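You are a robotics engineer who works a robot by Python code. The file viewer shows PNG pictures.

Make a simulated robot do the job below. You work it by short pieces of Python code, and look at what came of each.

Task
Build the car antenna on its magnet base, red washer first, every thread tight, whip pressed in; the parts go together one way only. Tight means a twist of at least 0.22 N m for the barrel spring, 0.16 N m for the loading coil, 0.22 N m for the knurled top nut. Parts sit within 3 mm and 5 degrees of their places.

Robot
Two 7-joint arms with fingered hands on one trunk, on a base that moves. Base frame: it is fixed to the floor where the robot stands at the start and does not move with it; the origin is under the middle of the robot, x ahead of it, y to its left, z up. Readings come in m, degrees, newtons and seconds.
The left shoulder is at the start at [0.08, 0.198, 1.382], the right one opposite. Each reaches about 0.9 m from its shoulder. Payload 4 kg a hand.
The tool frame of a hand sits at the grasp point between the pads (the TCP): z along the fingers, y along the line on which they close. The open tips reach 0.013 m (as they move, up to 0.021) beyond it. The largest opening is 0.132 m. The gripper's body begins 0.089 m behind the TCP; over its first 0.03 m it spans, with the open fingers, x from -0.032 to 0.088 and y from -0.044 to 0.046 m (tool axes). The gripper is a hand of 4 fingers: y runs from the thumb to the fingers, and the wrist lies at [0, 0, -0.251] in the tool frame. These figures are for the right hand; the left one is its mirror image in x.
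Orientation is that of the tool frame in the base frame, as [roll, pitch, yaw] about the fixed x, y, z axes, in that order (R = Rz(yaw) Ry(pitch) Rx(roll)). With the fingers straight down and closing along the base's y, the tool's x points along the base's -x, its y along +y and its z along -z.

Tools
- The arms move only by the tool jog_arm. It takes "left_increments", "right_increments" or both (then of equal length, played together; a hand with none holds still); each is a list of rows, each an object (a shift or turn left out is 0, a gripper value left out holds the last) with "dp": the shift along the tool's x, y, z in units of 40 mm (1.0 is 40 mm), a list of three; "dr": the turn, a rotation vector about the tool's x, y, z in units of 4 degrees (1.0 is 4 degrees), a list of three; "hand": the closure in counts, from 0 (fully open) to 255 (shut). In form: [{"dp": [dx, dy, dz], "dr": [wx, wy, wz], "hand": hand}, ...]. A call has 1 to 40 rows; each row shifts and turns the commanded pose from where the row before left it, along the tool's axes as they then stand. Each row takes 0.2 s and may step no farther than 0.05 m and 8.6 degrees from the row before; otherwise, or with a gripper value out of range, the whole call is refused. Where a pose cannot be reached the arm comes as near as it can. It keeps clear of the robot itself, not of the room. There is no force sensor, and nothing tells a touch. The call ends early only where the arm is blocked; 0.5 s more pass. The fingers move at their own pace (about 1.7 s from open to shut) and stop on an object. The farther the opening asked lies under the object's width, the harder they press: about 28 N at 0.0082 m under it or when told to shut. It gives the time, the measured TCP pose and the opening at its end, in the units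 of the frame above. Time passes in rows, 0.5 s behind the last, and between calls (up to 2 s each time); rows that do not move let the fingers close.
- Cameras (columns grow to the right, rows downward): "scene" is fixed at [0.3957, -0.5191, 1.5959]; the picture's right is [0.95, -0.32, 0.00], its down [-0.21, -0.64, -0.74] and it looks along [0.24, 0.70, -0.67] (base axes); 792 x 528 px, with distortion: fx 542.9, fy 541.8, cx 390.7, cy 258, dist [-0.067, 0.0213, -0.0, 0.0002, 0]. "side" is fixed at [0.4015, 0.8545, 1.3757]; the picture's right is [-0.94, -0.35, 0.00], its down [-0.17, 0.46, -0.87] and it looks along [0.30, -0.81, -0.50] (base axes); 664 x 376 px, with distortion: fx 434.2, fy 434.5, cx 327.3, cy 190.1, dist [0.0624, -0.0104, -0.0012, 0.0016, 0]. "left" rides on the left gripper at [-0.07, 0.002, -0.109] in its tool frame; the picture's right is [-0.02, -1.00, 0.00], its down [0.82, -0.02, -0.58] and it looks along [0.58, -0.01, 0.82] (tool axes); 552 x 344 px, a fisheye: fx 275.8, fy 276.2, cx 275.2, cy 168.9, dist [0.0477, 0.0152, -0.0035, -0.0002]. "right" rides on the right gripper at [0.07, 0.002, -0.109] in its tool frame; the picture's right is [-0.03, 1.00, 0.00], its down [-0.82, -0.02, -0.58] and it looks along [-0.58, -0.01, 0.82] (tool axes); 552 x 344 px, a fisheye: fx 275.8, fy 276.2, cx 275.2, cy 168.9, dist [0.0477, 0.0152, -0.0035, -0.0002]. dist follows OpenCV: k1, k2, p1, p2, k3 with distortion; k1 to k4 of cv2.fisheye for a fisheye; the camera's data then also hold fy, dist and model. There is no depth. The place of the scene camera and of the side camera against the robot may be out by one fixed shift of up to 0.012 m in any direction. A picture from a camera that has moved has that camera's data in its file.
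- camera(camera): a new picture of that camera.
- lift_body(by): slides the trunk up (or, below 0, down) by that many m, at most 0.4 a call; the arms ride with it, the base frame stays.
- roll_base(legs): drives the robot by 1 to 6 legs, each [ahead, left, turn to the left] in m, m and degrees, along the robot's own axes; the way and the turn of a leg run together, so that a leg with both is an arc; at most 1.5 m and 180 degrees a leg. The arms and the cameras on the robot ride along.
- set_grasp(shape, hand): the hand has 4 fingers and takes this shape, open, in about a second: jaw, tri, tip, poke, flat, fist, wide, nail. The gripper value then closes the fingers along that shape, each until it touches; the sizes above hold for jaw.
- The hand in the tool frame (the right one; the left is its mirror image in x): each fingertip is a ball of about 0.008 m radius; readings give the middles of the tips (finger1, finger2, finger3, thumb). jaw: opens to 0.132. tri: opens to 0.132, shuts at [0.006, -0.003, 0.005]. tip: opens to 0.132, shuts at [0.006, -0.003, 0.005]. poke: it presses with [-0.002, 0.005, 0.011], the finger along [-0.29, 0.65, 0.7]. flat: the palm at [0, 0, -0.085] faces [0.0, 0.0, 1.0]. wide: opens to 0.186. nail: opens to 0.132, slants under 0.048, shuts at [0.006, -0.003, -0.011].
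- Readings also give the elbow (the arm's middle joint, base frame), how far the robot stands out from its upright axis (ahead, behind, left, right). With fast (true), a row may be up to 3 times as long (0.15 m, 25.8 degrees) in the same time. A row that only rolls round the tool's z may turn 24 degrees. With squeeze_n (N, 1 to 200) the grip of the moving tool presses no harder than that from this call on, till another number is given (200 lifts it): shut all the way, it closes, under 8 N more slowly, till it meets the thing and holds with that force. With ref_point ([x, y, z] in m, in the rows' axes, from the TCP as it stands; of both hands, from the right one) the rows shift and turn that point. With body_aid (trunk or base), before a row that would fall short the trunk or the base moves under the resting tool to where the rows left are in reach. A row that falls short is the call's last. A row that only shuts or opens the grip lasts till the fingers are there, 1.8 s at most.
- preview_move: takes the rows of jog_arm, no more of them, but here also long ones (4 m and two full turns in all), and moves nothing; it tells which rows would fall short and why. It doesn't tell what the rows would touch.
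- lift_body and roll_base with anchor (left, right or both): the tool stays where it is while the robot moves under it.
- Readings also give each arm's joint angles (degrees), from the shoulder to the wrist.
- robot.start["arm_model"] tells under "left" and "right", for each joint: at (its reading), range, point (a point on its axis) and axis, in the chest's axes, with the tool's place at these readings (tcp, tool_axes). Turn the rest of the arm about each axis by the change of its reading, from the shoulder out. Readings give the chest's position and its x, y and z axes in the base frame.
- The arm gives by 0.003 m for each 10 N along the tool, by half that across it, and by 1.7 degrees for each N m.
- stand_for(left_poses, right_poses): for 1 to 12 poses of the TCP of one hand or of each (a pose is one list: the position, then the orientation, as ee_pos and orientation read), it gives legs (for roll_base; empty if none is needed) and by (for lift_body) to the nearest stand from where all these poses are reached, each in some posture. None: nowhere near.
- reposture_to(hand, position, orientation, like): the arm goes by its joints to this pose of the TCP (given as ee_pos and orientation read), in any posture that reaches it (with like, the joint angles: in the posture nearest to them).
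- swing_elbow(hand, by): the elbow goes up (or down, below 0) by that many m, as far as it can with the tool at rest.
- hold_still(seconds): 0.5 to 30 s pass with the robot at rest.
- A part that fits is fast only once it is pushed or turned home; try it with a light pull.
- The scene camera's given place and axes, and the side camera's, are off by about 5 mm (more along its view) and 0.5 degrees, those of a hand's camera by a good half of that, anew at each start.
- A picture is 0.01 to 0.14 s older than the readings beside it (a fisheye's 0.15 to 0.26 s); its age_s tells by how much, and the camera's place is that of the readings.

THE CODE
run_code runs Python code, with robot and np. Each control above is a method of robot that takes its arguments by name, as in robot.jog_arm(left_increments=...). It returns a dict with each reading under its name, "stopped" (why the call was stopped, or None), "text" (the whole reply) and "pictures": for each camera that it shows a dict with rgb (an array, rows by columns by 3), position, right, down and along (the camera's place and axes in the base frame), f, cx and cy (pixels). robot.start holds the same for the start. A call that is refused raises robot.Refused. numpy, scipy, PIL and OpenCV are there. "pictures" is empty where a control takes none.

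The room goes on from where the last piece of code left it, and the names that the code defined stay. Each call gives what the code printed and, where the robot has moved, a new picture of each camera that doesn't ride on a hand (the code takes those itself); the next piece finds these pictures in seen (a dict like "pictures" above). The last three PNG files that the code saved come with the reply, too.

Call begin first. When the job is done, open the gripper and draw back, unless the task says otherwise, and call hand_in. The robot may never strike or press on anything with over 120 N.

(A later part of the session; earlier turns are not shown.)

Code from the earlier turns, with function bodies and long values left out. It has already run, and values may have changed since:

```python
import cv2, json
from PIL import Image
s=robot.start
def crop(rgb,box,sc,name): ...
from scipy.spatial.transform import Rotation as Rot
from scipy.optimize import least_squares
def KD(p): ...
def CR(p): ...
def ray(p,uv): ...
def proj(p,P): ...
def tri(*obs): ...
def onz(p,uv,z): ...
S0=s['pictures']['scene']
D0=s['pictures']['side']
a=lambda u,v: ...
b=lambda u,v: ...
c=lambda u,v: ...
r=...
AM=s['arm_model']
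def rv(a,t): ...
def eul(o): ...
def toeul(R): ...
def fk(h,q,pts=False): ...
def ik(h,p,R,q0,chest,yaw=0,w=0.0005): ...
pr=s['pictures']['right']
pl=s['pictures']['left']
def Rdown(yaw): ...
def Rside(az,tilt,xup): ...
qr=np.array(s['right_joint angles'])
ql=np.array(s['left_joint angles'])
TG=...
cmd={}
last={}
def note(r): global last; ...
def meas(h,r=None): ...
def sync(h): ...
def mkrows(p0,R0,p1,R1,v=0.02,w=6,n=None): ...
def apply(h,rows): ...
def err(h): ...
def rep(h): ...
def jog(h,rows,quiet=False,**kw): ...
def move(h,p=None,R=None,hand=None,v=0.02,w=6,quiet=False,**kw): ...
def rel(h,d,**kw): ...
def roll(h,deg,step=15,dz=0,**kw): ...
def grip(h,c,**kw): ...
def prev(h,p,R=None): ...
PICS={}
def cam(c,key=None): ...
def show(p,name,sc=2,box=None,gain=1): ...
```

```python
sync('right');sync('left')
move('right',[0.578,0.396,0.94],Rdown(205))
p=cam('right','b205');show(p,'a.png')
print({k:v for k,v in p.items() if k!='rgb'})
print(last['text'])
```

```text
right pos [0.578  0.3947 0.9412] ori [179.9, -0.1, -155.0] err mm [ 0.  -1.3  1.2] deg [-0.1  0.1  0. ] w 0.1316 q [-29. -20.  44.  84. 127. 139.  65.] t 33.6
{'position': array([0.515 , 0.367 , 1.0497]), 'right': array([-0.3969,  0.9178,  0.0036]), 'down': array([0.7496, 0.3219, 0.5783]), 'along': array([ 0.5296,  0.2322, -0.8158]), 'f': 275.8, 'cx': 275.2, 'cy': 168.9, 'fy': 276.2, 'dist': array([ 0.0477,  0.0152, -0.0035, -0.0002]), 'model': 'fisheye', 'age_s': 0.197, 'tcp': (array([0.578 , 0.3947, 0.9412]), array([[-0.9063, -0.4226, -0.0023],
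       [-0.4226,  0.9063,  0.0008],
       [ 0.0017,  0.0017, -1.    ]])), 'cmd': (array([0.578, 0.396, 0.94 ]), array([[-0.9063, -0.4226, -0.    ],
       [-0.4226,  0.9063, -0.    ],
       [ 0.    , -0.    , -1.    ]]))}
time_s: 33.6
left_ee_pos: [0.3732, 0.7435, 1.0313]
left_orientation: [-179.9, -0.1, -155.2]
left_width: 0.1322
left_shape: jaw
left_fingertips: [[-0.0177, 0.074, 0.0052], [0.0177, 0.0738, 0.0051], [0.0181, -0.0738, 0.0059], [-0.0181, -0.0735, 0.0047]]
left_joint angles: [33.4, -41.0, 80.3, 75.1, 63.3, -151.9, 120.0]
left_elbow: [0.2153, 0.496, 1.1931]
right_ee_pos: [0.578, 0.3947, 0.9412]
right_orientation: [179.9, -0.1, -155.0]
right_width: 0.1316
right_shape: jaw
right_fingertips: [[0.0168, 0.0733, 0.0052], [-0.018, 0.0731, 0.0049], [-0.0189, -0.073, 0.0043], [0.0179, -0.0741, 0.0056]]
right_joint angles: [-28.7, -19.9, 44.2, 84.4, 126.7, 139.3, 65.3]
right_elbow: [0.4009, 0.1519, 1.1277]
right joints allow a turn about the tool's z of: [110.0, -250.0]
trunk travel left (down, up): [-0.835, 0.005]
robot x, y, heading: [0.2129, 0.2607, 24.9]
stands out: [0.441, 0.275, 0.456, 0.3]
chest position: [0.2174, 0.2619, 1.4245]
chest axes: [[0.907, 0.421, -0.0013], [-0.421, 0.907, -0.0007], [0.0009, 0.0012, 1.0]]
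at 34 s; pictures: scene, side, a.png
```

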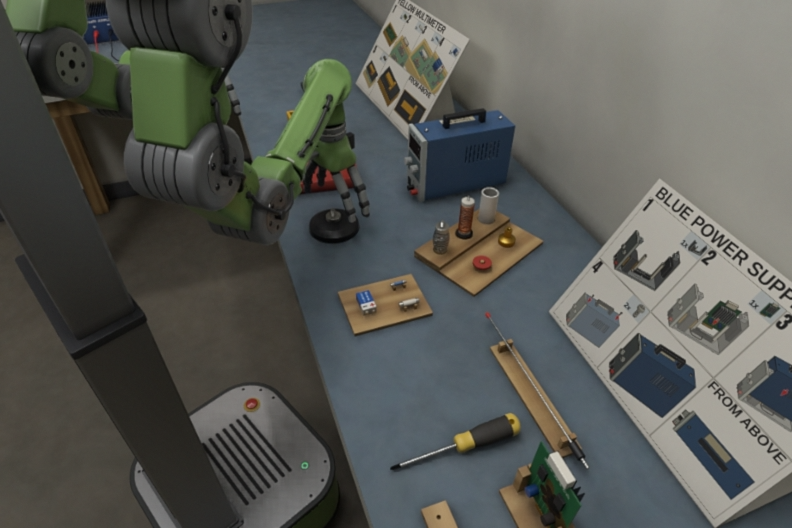

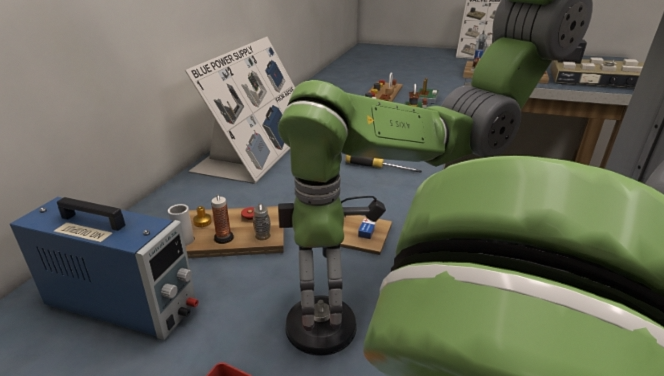

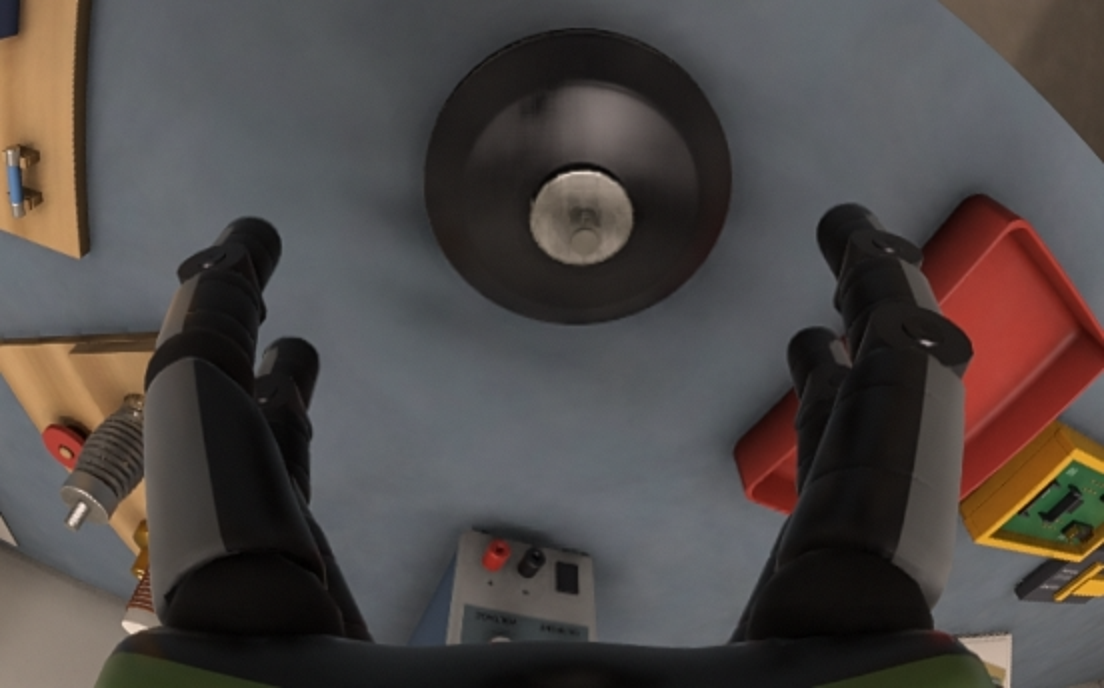

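```python
def settle(t=1.0): return note(robot.hold_still(seconds=t))
def snap(c,key=None,t=1.0):
    settle(t);return cam(c,key)
snap('right','b205');rep('right')
roll('right',90,quiet=True);snap('right','b115');rep('right')
roll('right',-180,quiet=True);snap('right','b295');rep('right')
roll('right',-90,quiet=True);snap('right','b25');rep('right')
roll('right',180,quiet=True);snap('right','b205b');rep('right')
def montage(ps,name,box=None,sc=2,cols=2,gain=1):
    ims=[]
    for i,p in enumerate(ps):
        a=p['rgb'] if isinstance(p,dict) else p
        bx=box[i] if isinstance(box,list) else (box or (0,0,a.shape[1],a.shape[0]))
        a=np.clip(a.astype(float)*gain,0,255).astype(np.uint8)
        im=Image.fromarray(a).crop(bx);ims.append(im.resize((int(im.width*sc),int(im.height*sc)),Image.BICUBIC))
    w,h=ims[0].size;M=Image.new('RGB',(w*cols,h*((len(ims)+cols-1)//cols)))
    for i,im in enumerate(ims): M.paste(im,((i%cols)*w,(i//cols)*h))
    M.save(name)
montage([PICS[k] for k in['b205','b115','b295','b25']],'a.png',sc=1.3)
montage([PICS[k] for k in['b205','b115','b295','b25']],'b.png',box=(215,55,335,155),sc=5)
```

```text
right pos [0.5783 0.3946 0.9417] ori [179.8, 0.0, -155.0] err mm [ 0.3 -1.4  1.7] deg [-0.2 -0.  -0. ] w 0.1316 q [-29. -20.  44.  84. 127. 139.  65.] t 34.6
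right pos [0.5769 0.394  0.9425] ori [179.6, -0.2, 115.1] err mm [-1.1 -2.   2.5] deg [-0.4  0.2 -0.1] w 0.1316 q [-29. -12.  28.  96. 121. 147. 149.] t 37.2
right pos [0.5785 0.3961 0.9446] ori [-179.9, 0.0, -65.2] err mm [0.5 0.1 4.6] deg [0.1 0.  0.2] w 0.1316 q [-29. -26.  55.  76. 131. 132. -20.] t 41.0
right pos [0.5774 0.3952 0.9429] ori [-179.7, -0.3, 24.9] err mm [-0.6 -0.8  2.9] deg [0.3 0.3 0.1] w 0.1316 q [ -29.  -31.   66.   66.  136.  125. -105.] t 44.1
right pos [0.578  0.3957 0.9413] ori [-180.0, 0.1, -155.0] err mm [ 0.  -0.3  1.3] deg [ 0.  -0.1 -0. ] w 0.1316 q [-29. -17.  38.  87. 126. 139.  65.] t 47.9
at 48 s; pictures: scene, side, a.png, b.png
```

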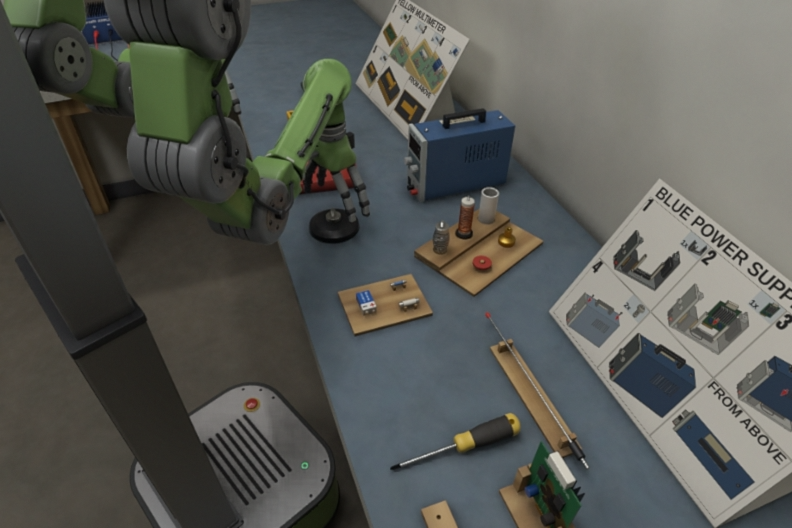

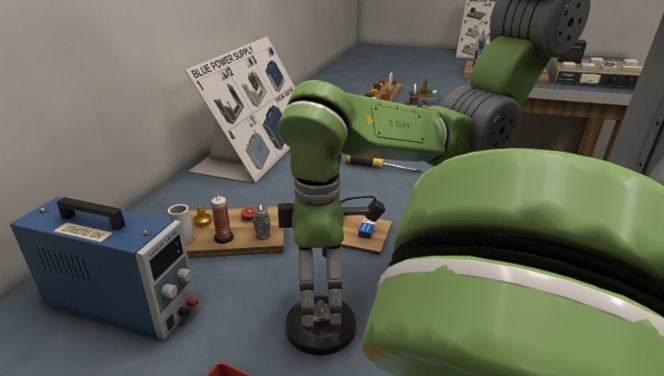

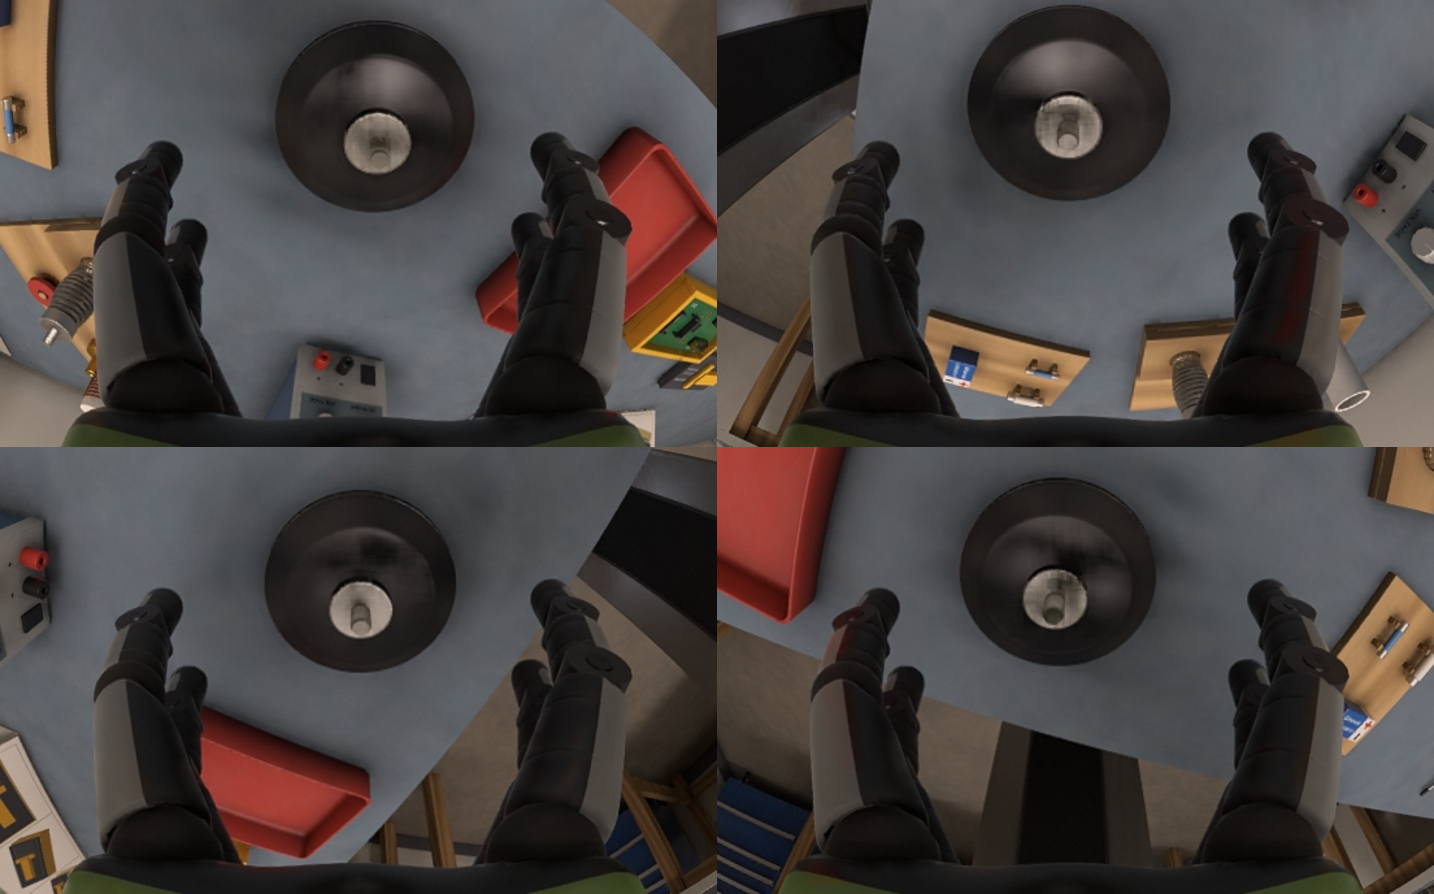

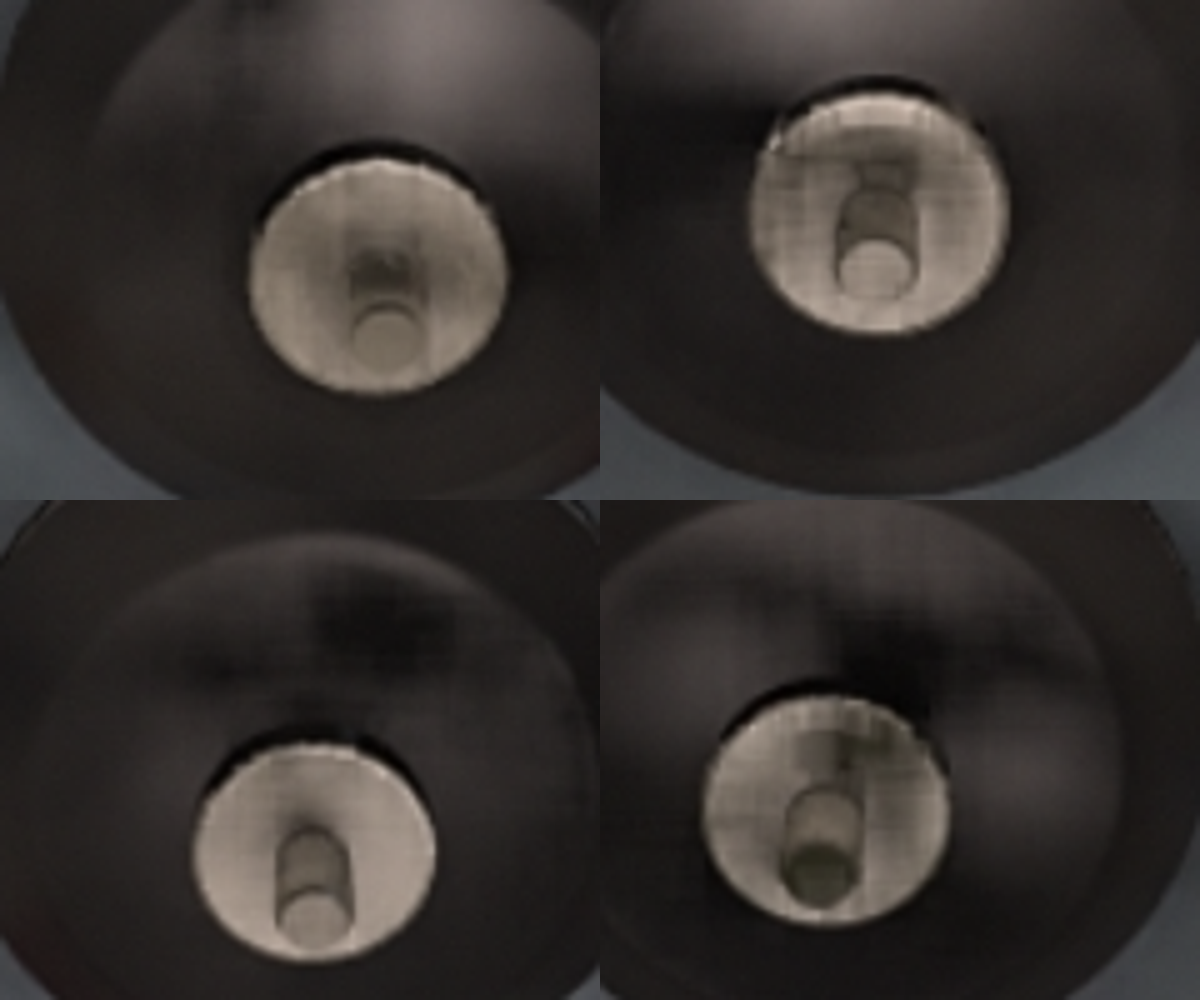

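```python
move('right',[0.578,0.396,1.01],quiet=True)
move('right',[0.70,0.25,1.01],quiet=True);snap('right','r1');rep('right')
move('right',[0.80,0.23,1.005],quiet=True);snap('right','r2');rep('right')
move('right',[0.84,0.18,1.005],Rdown(295),quiet=True);snap('right','r3');rep('right')
show(PICS['r1'],'a.png');show(PICS['r2'],'b.png');show(PICS['r3'],'c.png')
```

```text
right pos [0.6999 0.249  1.0136] ori [179.9, 0.1, -155.0] err mm [-0.1 -1.   3.6] deg [-0.1 -0.1 -0. ] w 0.1316 q [  3. -28.  68.  73. 120. 148.  27.] t 53.4
right pos [0.8    0.2274 1.0104] ori [179.9, 0.1, -155.0] err mm [ 0.  -2.6  5.4] deg [-0.1 -0.1 -0. ] w 0.1316 q [ 10.  -5.  57.  58. 125. 142.  25.] t 56.1
right pos [0.8392 0.1794 1.0075] ori [-179.9, -0.2, -65.2] err mm [-0.8 -0.6  2.5] deg [0.1 0.2 0.2] w 0.1316 q [ 17.  -1.  65.  39. 133. 130. -64.] t 61.2
at 61 s; pictures: scene, side, a.png, b.png, c.png
```

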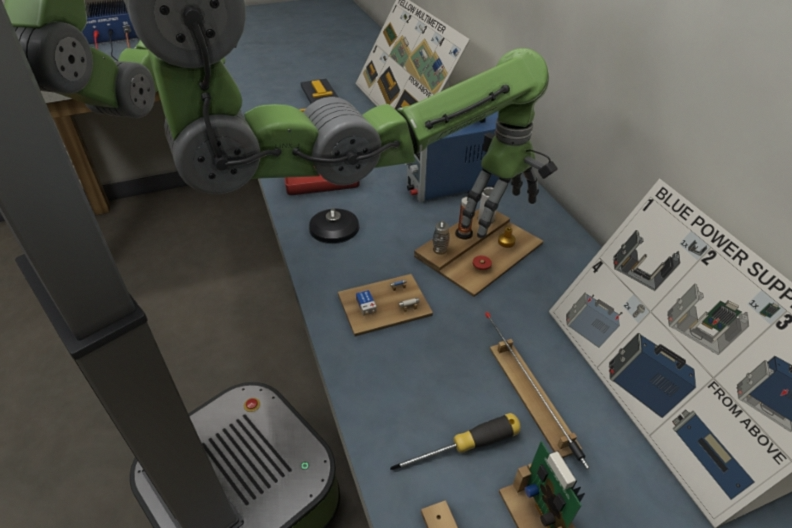

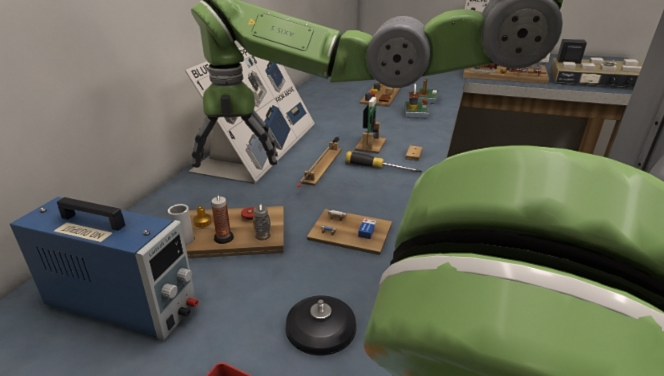

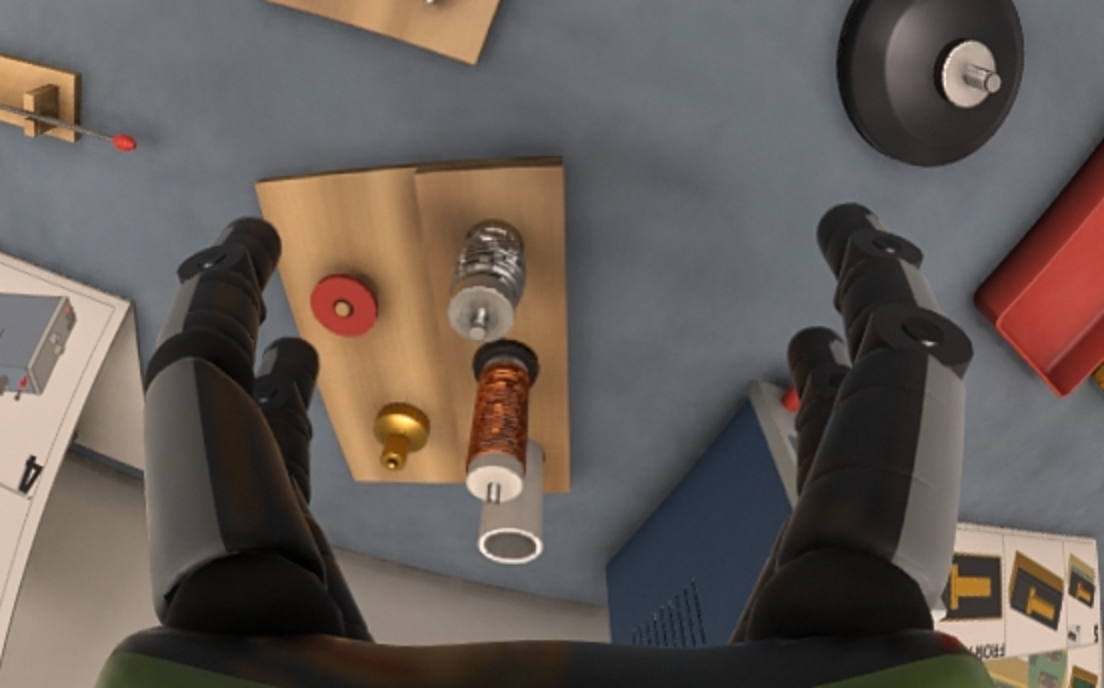

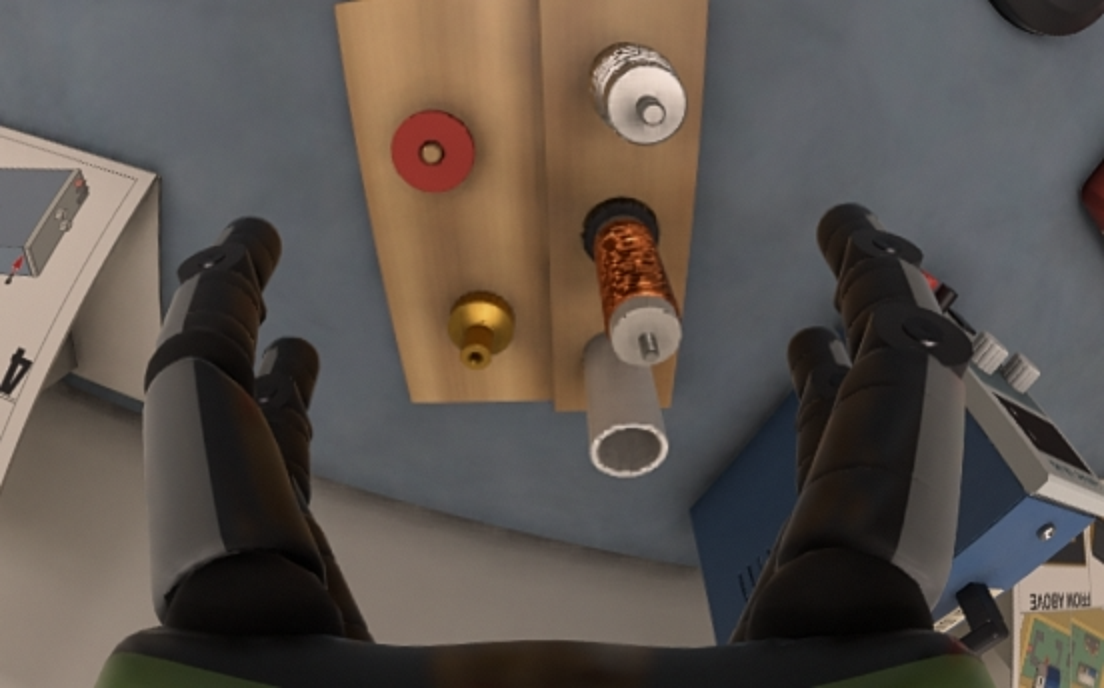

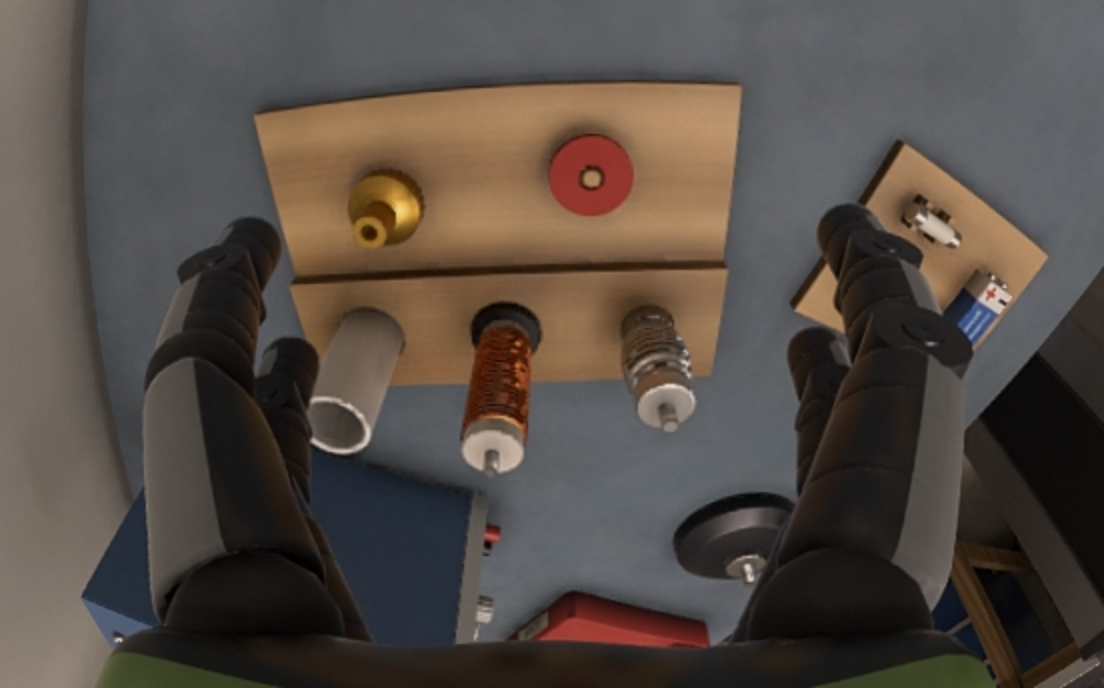

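```python
def mount_nom(p):
    t,R=p['tcp'];return R.T@(p['position']-t),R.T@CR(p)
ms=[mount_nom(PICS[k]) for k in PICS]
print(np.array([m[0] for m in ms]))
MT={'right':(np.mean([m[0] for m in ms],0),Rot.from_matrix([m[1] for m in ms]).mean().as_matrix())}
print(MT)
MC={'right':np.zeros(6),'left':np.zeros(6)}
def cc(p,h='right',mc=None,d=None,tcp=None):
    mc=MC[h] if mc is None else mc
    t,R=tcp or p['tcp']
    if d is not None: t=t+d[:3];R=Rot.from_rotvec(d[3:]).as_matrix()@R
    q=dict(p);q['position']=t+R@(MT[h][0]+mc[:3]);C=R@MT[h][1]@Rot.from_rotvec(mc[3:]).as_matrix()
    q['right'],q['down'],q['along']=C.T;return q
h2=lambda u,v:(u/2-.5,v/2-.5)
m5=lambda u,v:(215+u/5-.5,55+v/5-.5)
OBS={'r1':dict(boss=h2(968,74),stud=h2(992,83),peg=h2(343,309),sps=h2(478,332),slv=h2(510,545),nut=h2(393,462),A=h2(257,182),B=h2(564,165),C=h2(356,480),D=h2(569,492),bc=h2(476,63)),
'r2':dict(peg=h2(431,153),sps=h2(653,114),cos=h2(651,357),slv=h2(629,449),nut=h2(476,357),A=h2(335,5),C=h2(412,402),D=h2(671,407)),
'r3':dict(peg=h2(591,179),sps=h2(670,425),cos=h2(491,470),slv=h2(338,425),nut=h2(370,232),A=h2(741,86),C=h2(255,116),B=h2(711,375),bc=h2(794,307)),
'b205':dict(boss=m5(380,276),stud=m5(389,340)),'b115':dict(boss=m5(280,213),stud=m5(274,271)),'b295':dict(boss=m5(315,353),stud=m5(316,421)),'b25':dict(boss=m5(227,311),stud=m5(221,376))}
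names=sorted({n for o in OBS.values() for n in o});keys=list(OBS)
X0=np.array([tri(*[(PICS[k],OBS[k][n]) for k in keys if n in OBS[k]])[0] for n in names])
def f(x):
    mc=x[:6];D=x[6:6+6*len(keys)].reshape(-1,6);X=x[6+6*len(keys):].reshape(-1,3);r=[mc[:3]/0.003,mc[3:]/0.006]
    for k,d in zip(keys,D):
        q=cc(PICS[k],'right',mc,d);ns=list(OBS[k])
        r+=[((proj(q,[X[names.index(n)] for n in ns])-np.array([OBS[k][n] for n in ns]))/0.5).ravel(),d[:3]/0.0005,d[3:]/0.0015]
    return np.concatenate(r)
o=least_squares(f,np.r_[np.zeros(6+6*len(keys)),X0.ravel()],x_scale=0.001)
cov=np.linalg.inv(o.jac.T@o.jac)
print(o.cost,len(o.fun)-len(o.x),'mc',o.x[:6],np.sqrt(np.diag(cov))[:6]);print(o.x[6:6+6*len(keys)].reshape(-1,6)*1000)
XW=dict(zip(names,o.x[6+6*len(keys):].reshape(-1,3)))
for n in names: print(n,XW[n])
MC['right']=o.x[:6].copy()
```

```text
[[ 0.0689  0.0019 -0.1084]
 [ 0.0702  0.0043 -0.108 ]
 [ 0.0704  0.0017 -0.1096]
 [ 0.0707  0.0012 -0.108 ]
 [ 0.0688  0.0016 -0.1097]
 [ 0.0693  0.0012 -0.1083]
 [ 0.0691  0.0035 -0.1091]
 [ 0.0699  0.0023 -0.1098]]
{'right': (array([ 0.0697,  0.0022, -0.1089]), array([[-0.0255, -0.8155, -0.5782],
       [ 0.9997, -0.0207, -0.0149],
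       [ 0.0001, -0.5784,  0.8158]]))}
13.027468661669518 36 mc [ 0.0014  0.0008  0.0002 -0.0036  0.0002 -0.    ] [0.0009 0.0006 0.003  0.0037 0.0028 0.0024]
[[ 0.1641 -0.3768 -0.2061 -0.6944 -0.1972  0.3911]
 [-0.2513  0.4164 -0.4434  0.5812  0.1355  0.095 ]
 [ 0.0726 -0.1691  0.5521  0.103   0.2174 -0.4764]
 [ 0.2454 -0.2448  0.0251 -0.0395 -0.0991 -0.0044]
 [ 0.5355 -0.1304  0.128  -0.0734 -0.0991 -0.0378]
 [-0.5914 -0.3373 -0.039  -0.1129  0.2156  0.0586]
 [-0.1749  0.842  -0.0166  0.282   0.0309 -0.031 ]]
A [0.7725 0.1144 0.8654]
B [0.7039 0.2581 0.8756]
C [0.9785 0.2126 0.8671]
D [0.9077 0.3541 0.8802]
bc [0.6776 0.2034 0.8645]
boss [0.5717 0.4033 0.8916]
cos [0.8227 0.2755 0.9731]
nut [0.9011 0.2326 0.9025]
peg [0.8183 0.1799 0.8822]
slv [0.8881 0.3063 0.9476]
sps [0.7552 0.2436 0.9503]
stud [0.5717 0.4032 0.9097]
at 61 s; pictures: none, as the robot has not moved
```

```python
MT['right']=(np.array([0.07,0.002,-0.109]),MT['right'][1])
def tcp_from_pic(p,h='right'):
    R=CR(p)@MT[h][1].T;return p['position']-R@MT[h][0],R
for k in PICS:
    t,R=tcp_from_pic(PICS[k]);print(k,((t-PICS[k]['cmd'][0])*1000).round(1),((PICS[k]['tcp'][0]-PICS[k]['cmd'][0])*1000).round(1),np.degrees(Rot.from_matrix(R@PICS[k]['cmd'][1].T).as_rotvec()).round(2),np.degrees(Rot.from_matrix(PICS[k]['tcp'][1]@PICS[k]['cmd'][1].T).as_rotvec()).round(2))
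def f2(x,mode):
    mc=x[:6];D=x[6:6+6*len(keys)].reshape(-1,6);X=x[6+6*len(keys):].reshape(-1,3);r=[mc[:3]/0.003,mc[3:]/0.006]
    for k,d in zip(keys,D):
        q=cc(PICS[k],'right',mc,d,tcp_from_pic(PICS[k]) if mode else None);ns=list(OBS[k])
        r+=[((proj(q,[X[names.index(n)] for n in ns])-np.array([OBS[k][n] for n in ns]))/0.5).ravel(),d[:3]/0.0003,d[3:]/0.001]
    return np.concatenate(r)
for mode in(0,1):
    o2=least_squares(f2,o.x,x_scale=0.001,args=(mode,));print(mode,o2.cost,o2.x[:6])
for i in range(3):
    p=robot.camera(camera='right');print(p['pictures']['right']['position'],p['pictures']['right']['right'],p.get('right_ee_pos'))
print(p['text'])
```

```text
b205 [ 1.5 -1.1  1.2] [ 0.3 -1.4  1.7] [ 0.23  0.04 -0.15] [0.18 0.08 0.  ]
b115 [ 0.5 -0.8  1.4] [-1.1 -2.   2.5] [ 0.41 -0.11  0.06] [ 0.35 -0.28  0.1 ]
b295 [ 0.7 -0.3  5.2] [0.5 0.1 4.6] [-0.03 -0.   -0.17] [ 0.04 -0.09 -0.2 ]
b25 [-0.3  0.1  2. ] [-0.6 -0.8  2.9] [ 0.31 -0.15 -0.15] [ 0.4  -0.15 -0.1 ]
b205b [ 1.1 -0.   2. ] [ 0.  -0.3  1.3] [ 0.02 -0.06  0.13] [ 0.04 -0.09  0.  ]
r1 [ 1.  -1.6  2.9] [-0.1 -1.   3.6] [ 0.04 -0.11  0.02] [ 0.13 -0.05  0.  ]
r2 [ 0.2 -0.7  5.6] [ 0.  -2.6  5.4] [ 0.17 -0.08  0.09] [ 0.13 -0.05  0.  ]
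r3 [-1.1 -0.6  3.3] [-0.8 -0.6  2.5] [-0.12 -0.14 -0.24] [-0.14 -0.17 -0.2 ]
0 20.095925568419506 [ 0.0012  0.0011  0.0005 -0.0039 -0.0004 -0.0002]
1 16.187787738626476 [ 0.0016  0.0006 -0.     -0.0047  0.0004 -0.001 ]
[0.8661 0.1152 1.1175] [-0.9184 -0.3956 -0.0016] None
[0.8661 0.1152 1.1175] [-0.9184 -0.3956 -0.0016] None
[0.8661 0.1152 1.1175] [-0.9184 -0.3956 -0.0016] None
taken
at 61 s; pictures: none, as the robot has not moved
```

```python
from scipy.ndimage import map_coordinates,gaussian_filter
def tcpavg(p,h='right'):
    t,R=tcp_from_pic(p,h);t2,R2=p['tcp'];return (t+t2)/2,Rot.from_matrix([R,R2]).mean().as_matrix()
def f3(x):
    mc=x[:6];D=x[6:6+6*len(keys)].reshape(-1,6);X=x[6+6*len(keys):].reshape(-1,3);r=[mc[:3]/0.003,mc[3:]/0.006]
    for k,d in zip(keys,D):
        q=cc(PICS[k],'right',mc,d,tcpavg(PICS[k]));ns=list(OBS[k])
        r+=[((proj(q,[X[names.index(n)] for n in ns])-np.array([OBS[k][n] for n in ns]))/0.5).ravel(),d[:3]/0.00035,d[3:]/0.001]
    return np.concatenate(r)
o=least_squares(f3,o.x,x_scale=0.001);print(o.cost,o.x[:6]);MC['right']=o.x[:6].copy()
XW=dict(zip(names,o.x[6+6*len(keys):].reshape(-1,3)))
DD=dict(zip(keys,o.x[6:6+6*len(keys)].reshape(-1,6)))
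def C(k,h='right'):
    p=PICS[k] if isinstance(k,str) else k
    return cc(p,h,None,DD.get(k) if isinstance(k,str) else None,tcpavg(p,h))
def T(k,h='right'):  # camera in tool frame
    p=PICS[k] if isinstance(k,str) else k
    return cc(p,h,None,None,(np.zeros(3),np.eye(3)))
def circ(c,r,n=72,ax=(0,0,1),a0=0,a1=360):
    ax=np.array(ax,float);ax/=np.linalg.norm(ax);u=np.array([1.,0,0]) if abs(ax[0])<.9 else np.array([0,1.,0]);u=u-ax*(u@ax);u/=np.linalg.norm(u);v=np.cross(ax,u)
    t=np.radians(np.linspace(a0,a1,n,endpoint=(a1-a0)<360));return np.array(c)+r*(np.outer(np.cos(t),u)+np.outer(np.sin(t),v))
def edges(q,P,k=3,closed=True):
    uv=proj(q,P);tg=(np.roll(uv,-1,0)-np.roll(uv,1,0)) if closed else np.gradient(uv,axis=0);tg/=np.linalg.norm(tg,axis=1)[:,None];nr=np.c_[tg[:,1],-tg[:,0]]
    ss=np.arange(-k,k+.01,.25);pts=uv[:,None]+nr[:,None]*ss[None,:,None]
    im=gaussian_filter(q['rgb'].astype(float),(.6,.6,0))
    pr=np.stack([map_coordinates(im[...,c],[pts[...,1],pts[...,0]],order=3,mode='nearest') for c in range(3)],-1)
    g=np.linalg.norm(np.gradient(pr,axis=1),axis=-1)*4;j=g.argmax(1);ok=(j>0)&(j<len(ss)-1)&(g.max(1)>6)
    return uv+nr*ss[j][:,None],nr,ok
def fitc(qs,c,r,free='xyzr',k=3,ax=(0,0,1),it=3,a0=0,a1=360):
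    x=np.r_[c,r].astype(float);idx=['xyzr'.index(a) for a in free]
    for i in range(it):
        E=[edges(q,circ(x[:3],x[3],ax=ax,a0=a0,a1=a1),k if i==0 else min(k,2),(a1-a0)>=360) for q in qs]
        def g(y):
            z=x.copy();z[idx]=y;P=circ(z[:3],z[3],ax=ax,a0=a0,a1=a1)
            return np.concatenate([(((proj(q,P)-e)*n).sum(1))[ok] for q,(e,n,ok) in zip(qs,E)])
        oo=least_squares(g,x[idx],loss='cauchy',f_scale=0.3,x_scale=0.001);x[idx]=oo.x
    return x,round(float(np.median(np.abs(oo.fun))),2),len(oo.fun)
def overlay(q,curves,box,sc=5,gain=1):
    a=np.clip(q['rgb'].astype(float)*gain,0,255).astype(np.uint8)
    im=Image.fromarray(a).crop(box);im=np.array(im.resize((int(im.width*sc),int(im.height*sc)),Image.BICUBIC))
    for P in curves:
        for u,v in (proj(q,P)-box[:2]+.5)*sc-.5:
            if abs(u)<5000 and abs(v)<5000: cv2.circle(im,(int(round(u)),int(round(v))),1,(0,255,0),-1)
    return im
def around(q,P,w=50,h=None):
    u,v=proj(q,P)[0].round().astype(int);h=h or w;return (u-w,v-h,u+w,v+h)
G={}
G['boss']=fitc([C(k) for k in['b205','b115','b295','b25','r1']],XW['boss'],.016)
G['washer']=fitc([C(k) for k in['r1','r2','r3']],XW['peg']-[0,0,.002],.019)
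G['sptop']=fitc([C(k) for k in['r1','r2','r3']],XW['sps']-[0,0,.012],.013)
G['cotop']=fitc([C(k) for k in['r1','r2','r3']],XW['cos']-[0,0,.013],.0125)
G['slv']=fitc([C(k) for k in['r1','r2','r3']],XW['slv'],.018,k=2)
G['nut']=fitc([C(k) for k in['r1','r2','r3']],XW['nut']-[0,0,.024],.018)
G['base']=fitc([C(k) for k in['b205','b115','b295','b25']],XW['boss']-[0,0,.02],.052,k=5)
for n in G: print(n,G[n])
cv=[circ(g[0][:3],g[0][3],36) for g in G.values()]
Image.fromarray(overlay(C('r2'),cv,(180,10,360,250),5)).save('a.png')
Image.fromarray(overlay(C('r3'),cv,(140,55,360,250),5)).save('b.png')
tips=np.array(last['right_fingertips'])
q=T('r3')
cv=[circ(t,.008,36,ax=t-q['position']) for t in [[.018,.074,.005],[-.018,.074,.005],[-.018,-.074,.005],[.018,-.074,.005]]]
Image.fromarray(np.hstack([overlay(q,cv,(80,90,180,210),6,2),overlay(q,cv,(375,90,475,210),6,2)])).save('c.png')
```

```text
11.293689814464887 [ 0.0013  0.0009  0.0002 -0.0042  0.0001 -0.0006]
boss (array([0.5721, 0.4036, 0.8923, 0.0157]), 0.25, 353)
washer (array([0.8185, 0.1799, 0.8822, 0.0188]), 0.25, 210)
sptop (array([0.7551, 0.2434, 0.9392, 0.0128]), 0.25, 211)
cotop (array([0.8225, 0.2754, 0.9638, 0.0125]), 0.2, 213)
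slv (array([0.8899, 0.3076, 0.9484, 0.0178]), 0.19, 133)
nut (array([0.9011, 0.2327, 0.8802, 0.0176]), 0.25, 198)
base (array([0.5721, 0.4036, 0.8711, 0.0537]), 0.26, 261)
at 61 s; pictures: a.png, b.png, c.png
```

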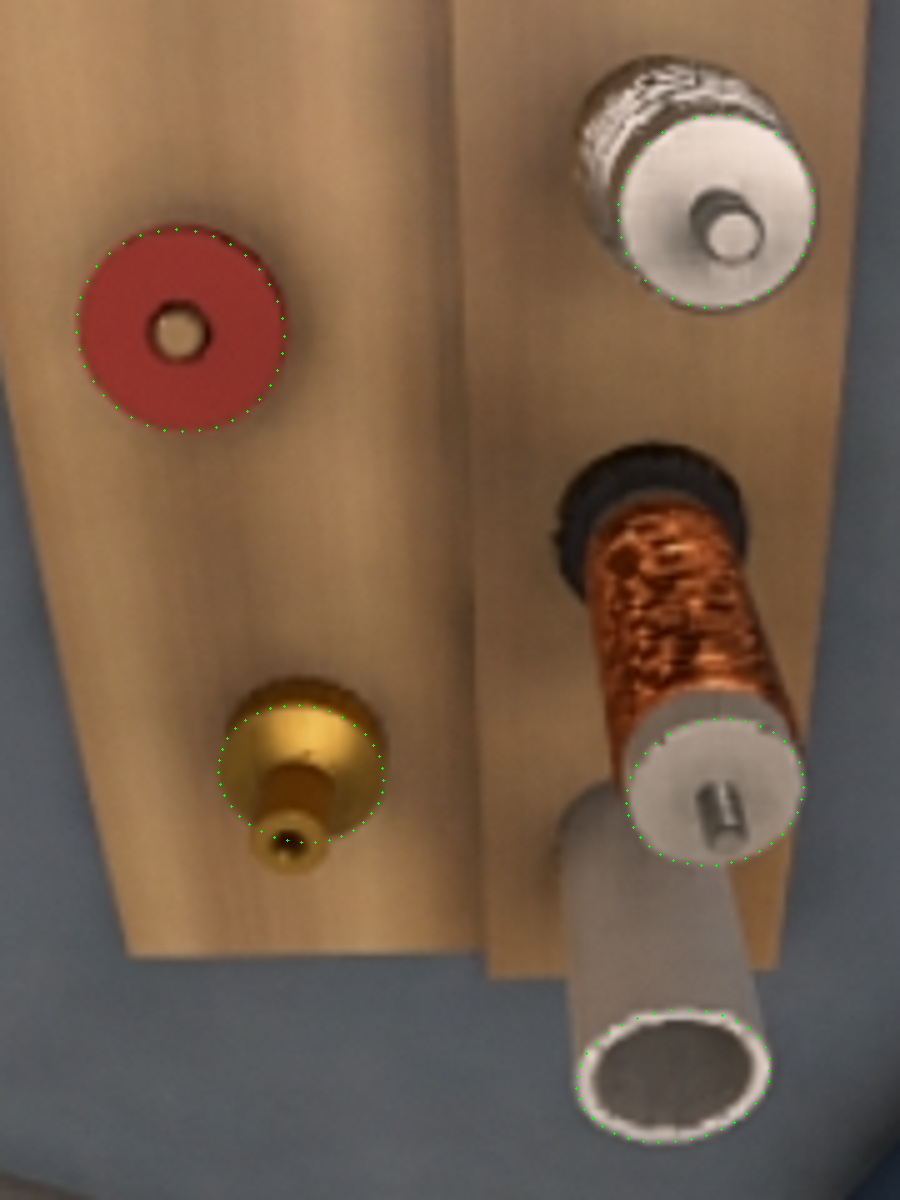

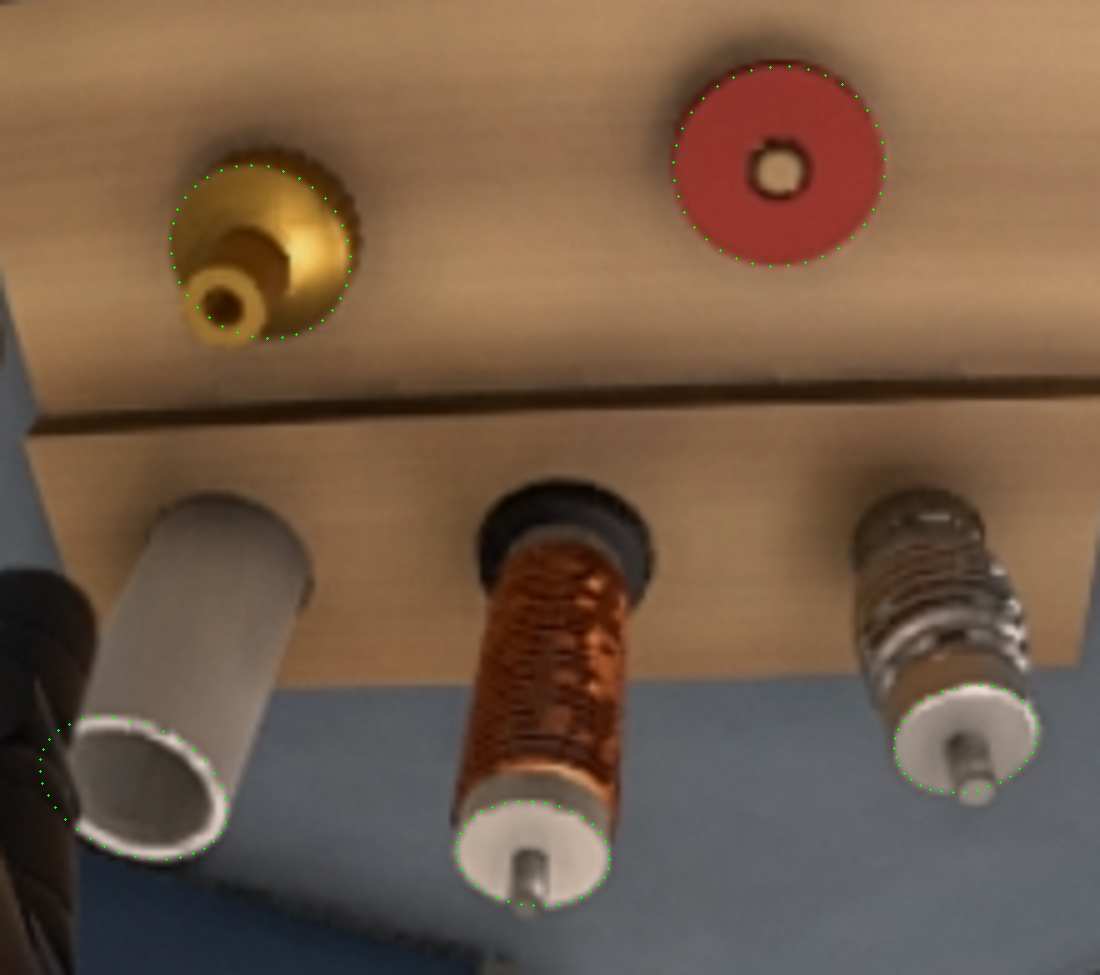

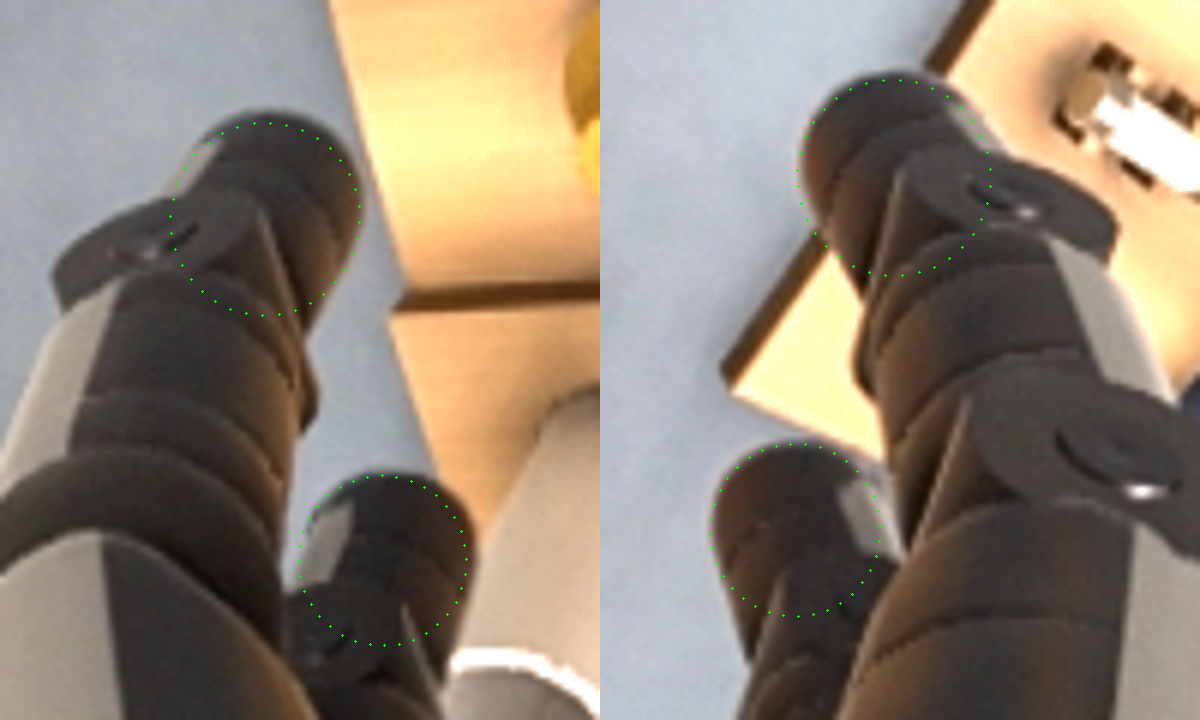

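```python
ch=np.array(last['chest position']);print(ch,last['trunk travel left (down, up)'])
AX=np.array([0.5721,0.4036])
for az in[-20,-30,-40]:
    R=Rside(az,15,-1)
    for q0 in [[0,-30,10,90,100,-50,0],[0,-30,30,80,-90,50,140]]:
        for P in [np.r_[AX,.888]-0.01*R[:,2],np.r_[AX,1.0]-0.09*R[:,2]]:
            q,e=ik('left',P,R,np.array(q0,float),ch,24.9);print(az,q.round(0),round(e,4),(rv([0,0,1],24.9)@fk('left',q,True)[2][3]+ch).round(3))
for z in[1.08,1.10,1.11,1.12,1.13]:
    q,e=ik('right',np.r_[AX,z],Rdown(205),qr,np.r_[ch[:2],1.428],24.9);print(z,q.round(0),round(e,4))
for P in[(.89,.3076,.893),(.901,.2327,.881)]:
    q,e=ik('right',P,Rdown(205),qr,np.r_[ch[:2],1.425],24.9);print(P,q.round(0),round(e,4))
```

```text
[0.2171 0.2598 1.4332] [-0.842, -0.003]
-20 [-17. -30.   4.  90. 116. -33. -19.] 0.0 [0.079 0.454 1.122]
-20 [ 13. -48.   2. 126.  97. -67.  15.] 0.0 [0.032 0.334 1.179]
-20 [-17. -36.  16.  83. -79.  33. 142.] 0.0 [0.083 0.454 1.128]
-20 [  13.  -49.    4.  125. -119.   67.  159.] 0.0 [0.032 0.334 1.18 ]
-30 [ -3. -27.   6.  87. 106. -57.  -4.] 0.0 [0.109 0.433 1.114]
-30 [ 25. -41.   6. 120. 104. -95.  27.] 0.0 [0.093 0.337 1.147]
-30 [  -3.  -35.   23.   76. -102.   57.  142.] 0.0 [0.114 0.436 1.124]
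-30 [  25.  -42.    9.  118. -133.   95.  149.] 0.0 [0.093 0.337 1.149]
-40 [  4. -23.   9.  81. 105. -76.   3.] 0.0 [0.144 0.438 1.107]
-40 [  27.  -32.    9.  113.  112. -112.   36.] 0.0 [0.13  0.376 1.122]
-40 [   4.  -31.   27.   69. -117.   76.  137.] 0.0 [0.15  0.441 1.119]
-40 [  27.  -34.   12.  111. -141.  112.  143.] 0.0 [0.13  0.376 1.124]
1.08 [-31. -33.  88.  63. 106. 164.  46.] 0.0
1.1 [-31. -35.  95.  59. 106. 164.  46.] 0.0012
1.11 [-31. -36.  95.  60. 106. 164.  46.] 0.0074
1.12 [-31. -36.  95.  62. 106. 164.  46.] 0.0135
1.13 [-31. -37.  95.  64. 106. 164.  46.] 0.0196
(0.89, 0.3076, 0.893) [  4.  40.   5.  41. 148. 104.  53.] 0.0
(0.901, 0.2327, 0.881) [ 12.  37.   6.  43. 148. 103.  45.] 0.0
at 61 s; pictures: none, as the robot has not moved
```

```python
move('right',[0.80,0.19,1.06],Rdown(250),quiet=True)
move('right',[0.69,0.27,1.06],Rdown(205))
x,y,hd=last['robot x, y, heading'];d=rv([0,0,1],-hd)@np.array([0.29-x,0.04-y,0])
note(robot.roll_base(legs=[[float(d[0]),float(d[1]),0],[0,0,45-hd]]));settle();print(last['text'])
sync('right');sync('left')
```

```text
right pos [0.6892 0.2674 1.0636] ori [-179.9, 0.3, -155.3] err mm [-0.8 -2.6  3.6] deg [ 0.1 -0.3  0.3] w 0.1316 q [ -1. -32.  81.  68. 110. 159.  21.] t 65.9
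time_s: 70.3
left_ee_pos: [0.2761, 0.5466, 1.0343]
left_orientation: [180.0, -0.1, -135.1]
left_width: 0.1322
left_shape: jaw
left_fingertips: [[-0.0177, 0.074, 0.0052], [0.0177, 0.0738, 0.0051], [0.0181, -0.0738, 0.0059], [-0.0181, -0.0735, 0.0047]]
left_joint angles: [33.4, -40.5, 78.9, 75.5, 62.3, -150.6, 118.9]
left_elbow: [0.2154, 0.2575, 1.198]
right_ee_pos: [0.7348, 0.2086, 1.0662]
right_orientation: [179.9, 0.2, -135.1]
right_width: 0.1316
right_shape: jaw
right_fingertips: [[0.0168, 0.0733, 0.0052], [-0.018, 0.0731, 0.0049], [-0.0189, -0.073, 0.0043], [0.0179, -0.0741, 0.0056]]
right_joint angles: [-0.8, -32.3, 81.8, 67.7, 109.8, 159.5, 20.7]
right_elbow: [0.5361, -0.0016, 1.2083]
trunk travel left (down, up): [-0.842, -0.002]
robot x, y, heading: [0.2937, 0.038, 45.1]
stands out: [0.488, 0.275, 0.456, 0.276]
chest position: [0.2951, 0.0394, 1.434]
chest axes: [[0.7072, 0.707, -0.0012], [-0.707, 0.7072, -0.0002], [0.0007, 0.001, 1.0]]
at 70 s; pictures: scene, side
```

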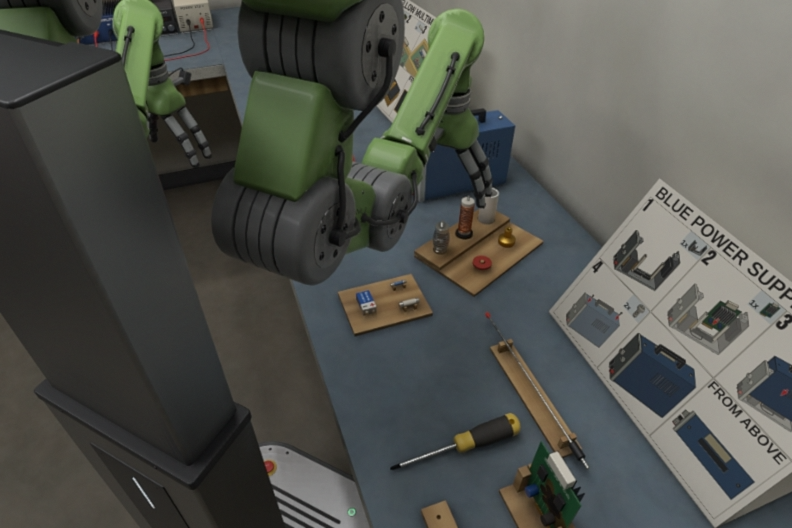

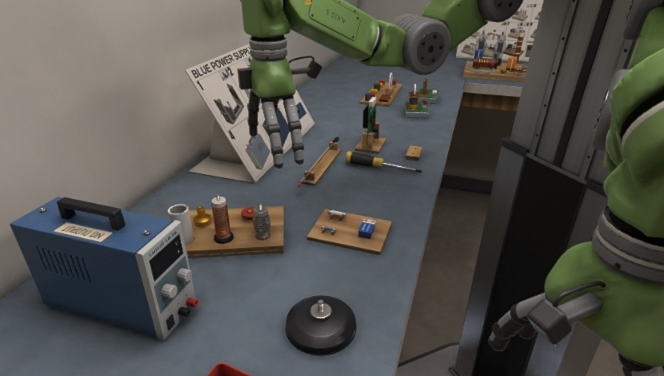

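```python
ch=np.array(last['chest position']);HD=45.0
for az in[0,-10,-20]:
    R=Rside(az,15,-1)
    for q0 in [[0,-30,10,90,100,-50,0],[0,-30,10,90,-100,50,100],[0,-30,10,90,100,-150,100]]:
        for P in [np.r_[AX,.888]-0.01*R[:,2],np.r_[AX,1.0]-0.09*R[:,2]]:
            q,e=ik('left',P,R,np.array(q0,float),ch,HD);print(az,q.round(0),round(e,4),(rv([0,0,1],HD)@fk('left',q,True)[2][3]+ch).round(3))
```

```text
0 [ 12. -22.   8.  81. 105. -64.  -0.] 0.0 [0.176 0.178 1.107]
0 [ 35. -34.   9. 114. 104. -96.  31.] 0.0 [0.188 0.104 1.128]
0 [  12.  -37.   44.   54. -105.   64.  137.] 0.0 [0.186 0.195 1.138]
0 [  35.  -37.   15.  111. -134.   95.  153.] 0.0 [0.188 0.104 1.131]
0 [ 12. -21.   7.  82. 105. -64.   0.] 0.0 [0.175 0.178 1.106]
0 [ 35. -34.   8. 115. 104. -96.  31.] 0.0 [0.188 0.104 1.127]
-10 [ 17. -17.  11.  74. 105. -81.   5.] 0.0 [0.198 0.209 1.103]
-10 [  36.  -25.   11.  106.  112. -112.   39.] 0.0 [0.2   0.158 1.111]
-10 [  17.  -25.   31.   59. -120.   80.  135.] 0.0 [0.203 0.217 1.119]
-10 [  36.  -31.   21.  100. -141.  111.  145.] 0.0 [0.2   0.159 1.118]
-10 [ 17. -16.   9.  75. 105. -81.   5.] 0.0 [0.198 0.208 1.102]
-10 [  36.  -25.   11.  106.  112. -112.   39.] 0.0 [0.2   0.158 1.111]
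-20 [ 19. -11.  15.  64. 107. -95.   8.] 0.0 [0.218 0.248 1.104]
-20 [  35.  -20.   20.   93.  119. -125.   44.] 0.0 [0.208 0.215 1.109]
-20 [  19.  -20.   38.   44. -129.   93.  127.] 0.0 [0.224 0.261 1.128]
-20 [  35.  -32.   44.   75. -148.  123.  133.] 0.0 [0.209 0.218 1.136]
-20 [ 19. -10.  13.  65. 107. -95.   9.] 0.0 [0.218 0.247 1.103]
-20 [  35.  -20.   21.   92.  119. -125.   44.] 0.0 [0.208 0.215 1.109]
at 70 s; pictures: none, as the robot has not moved
```

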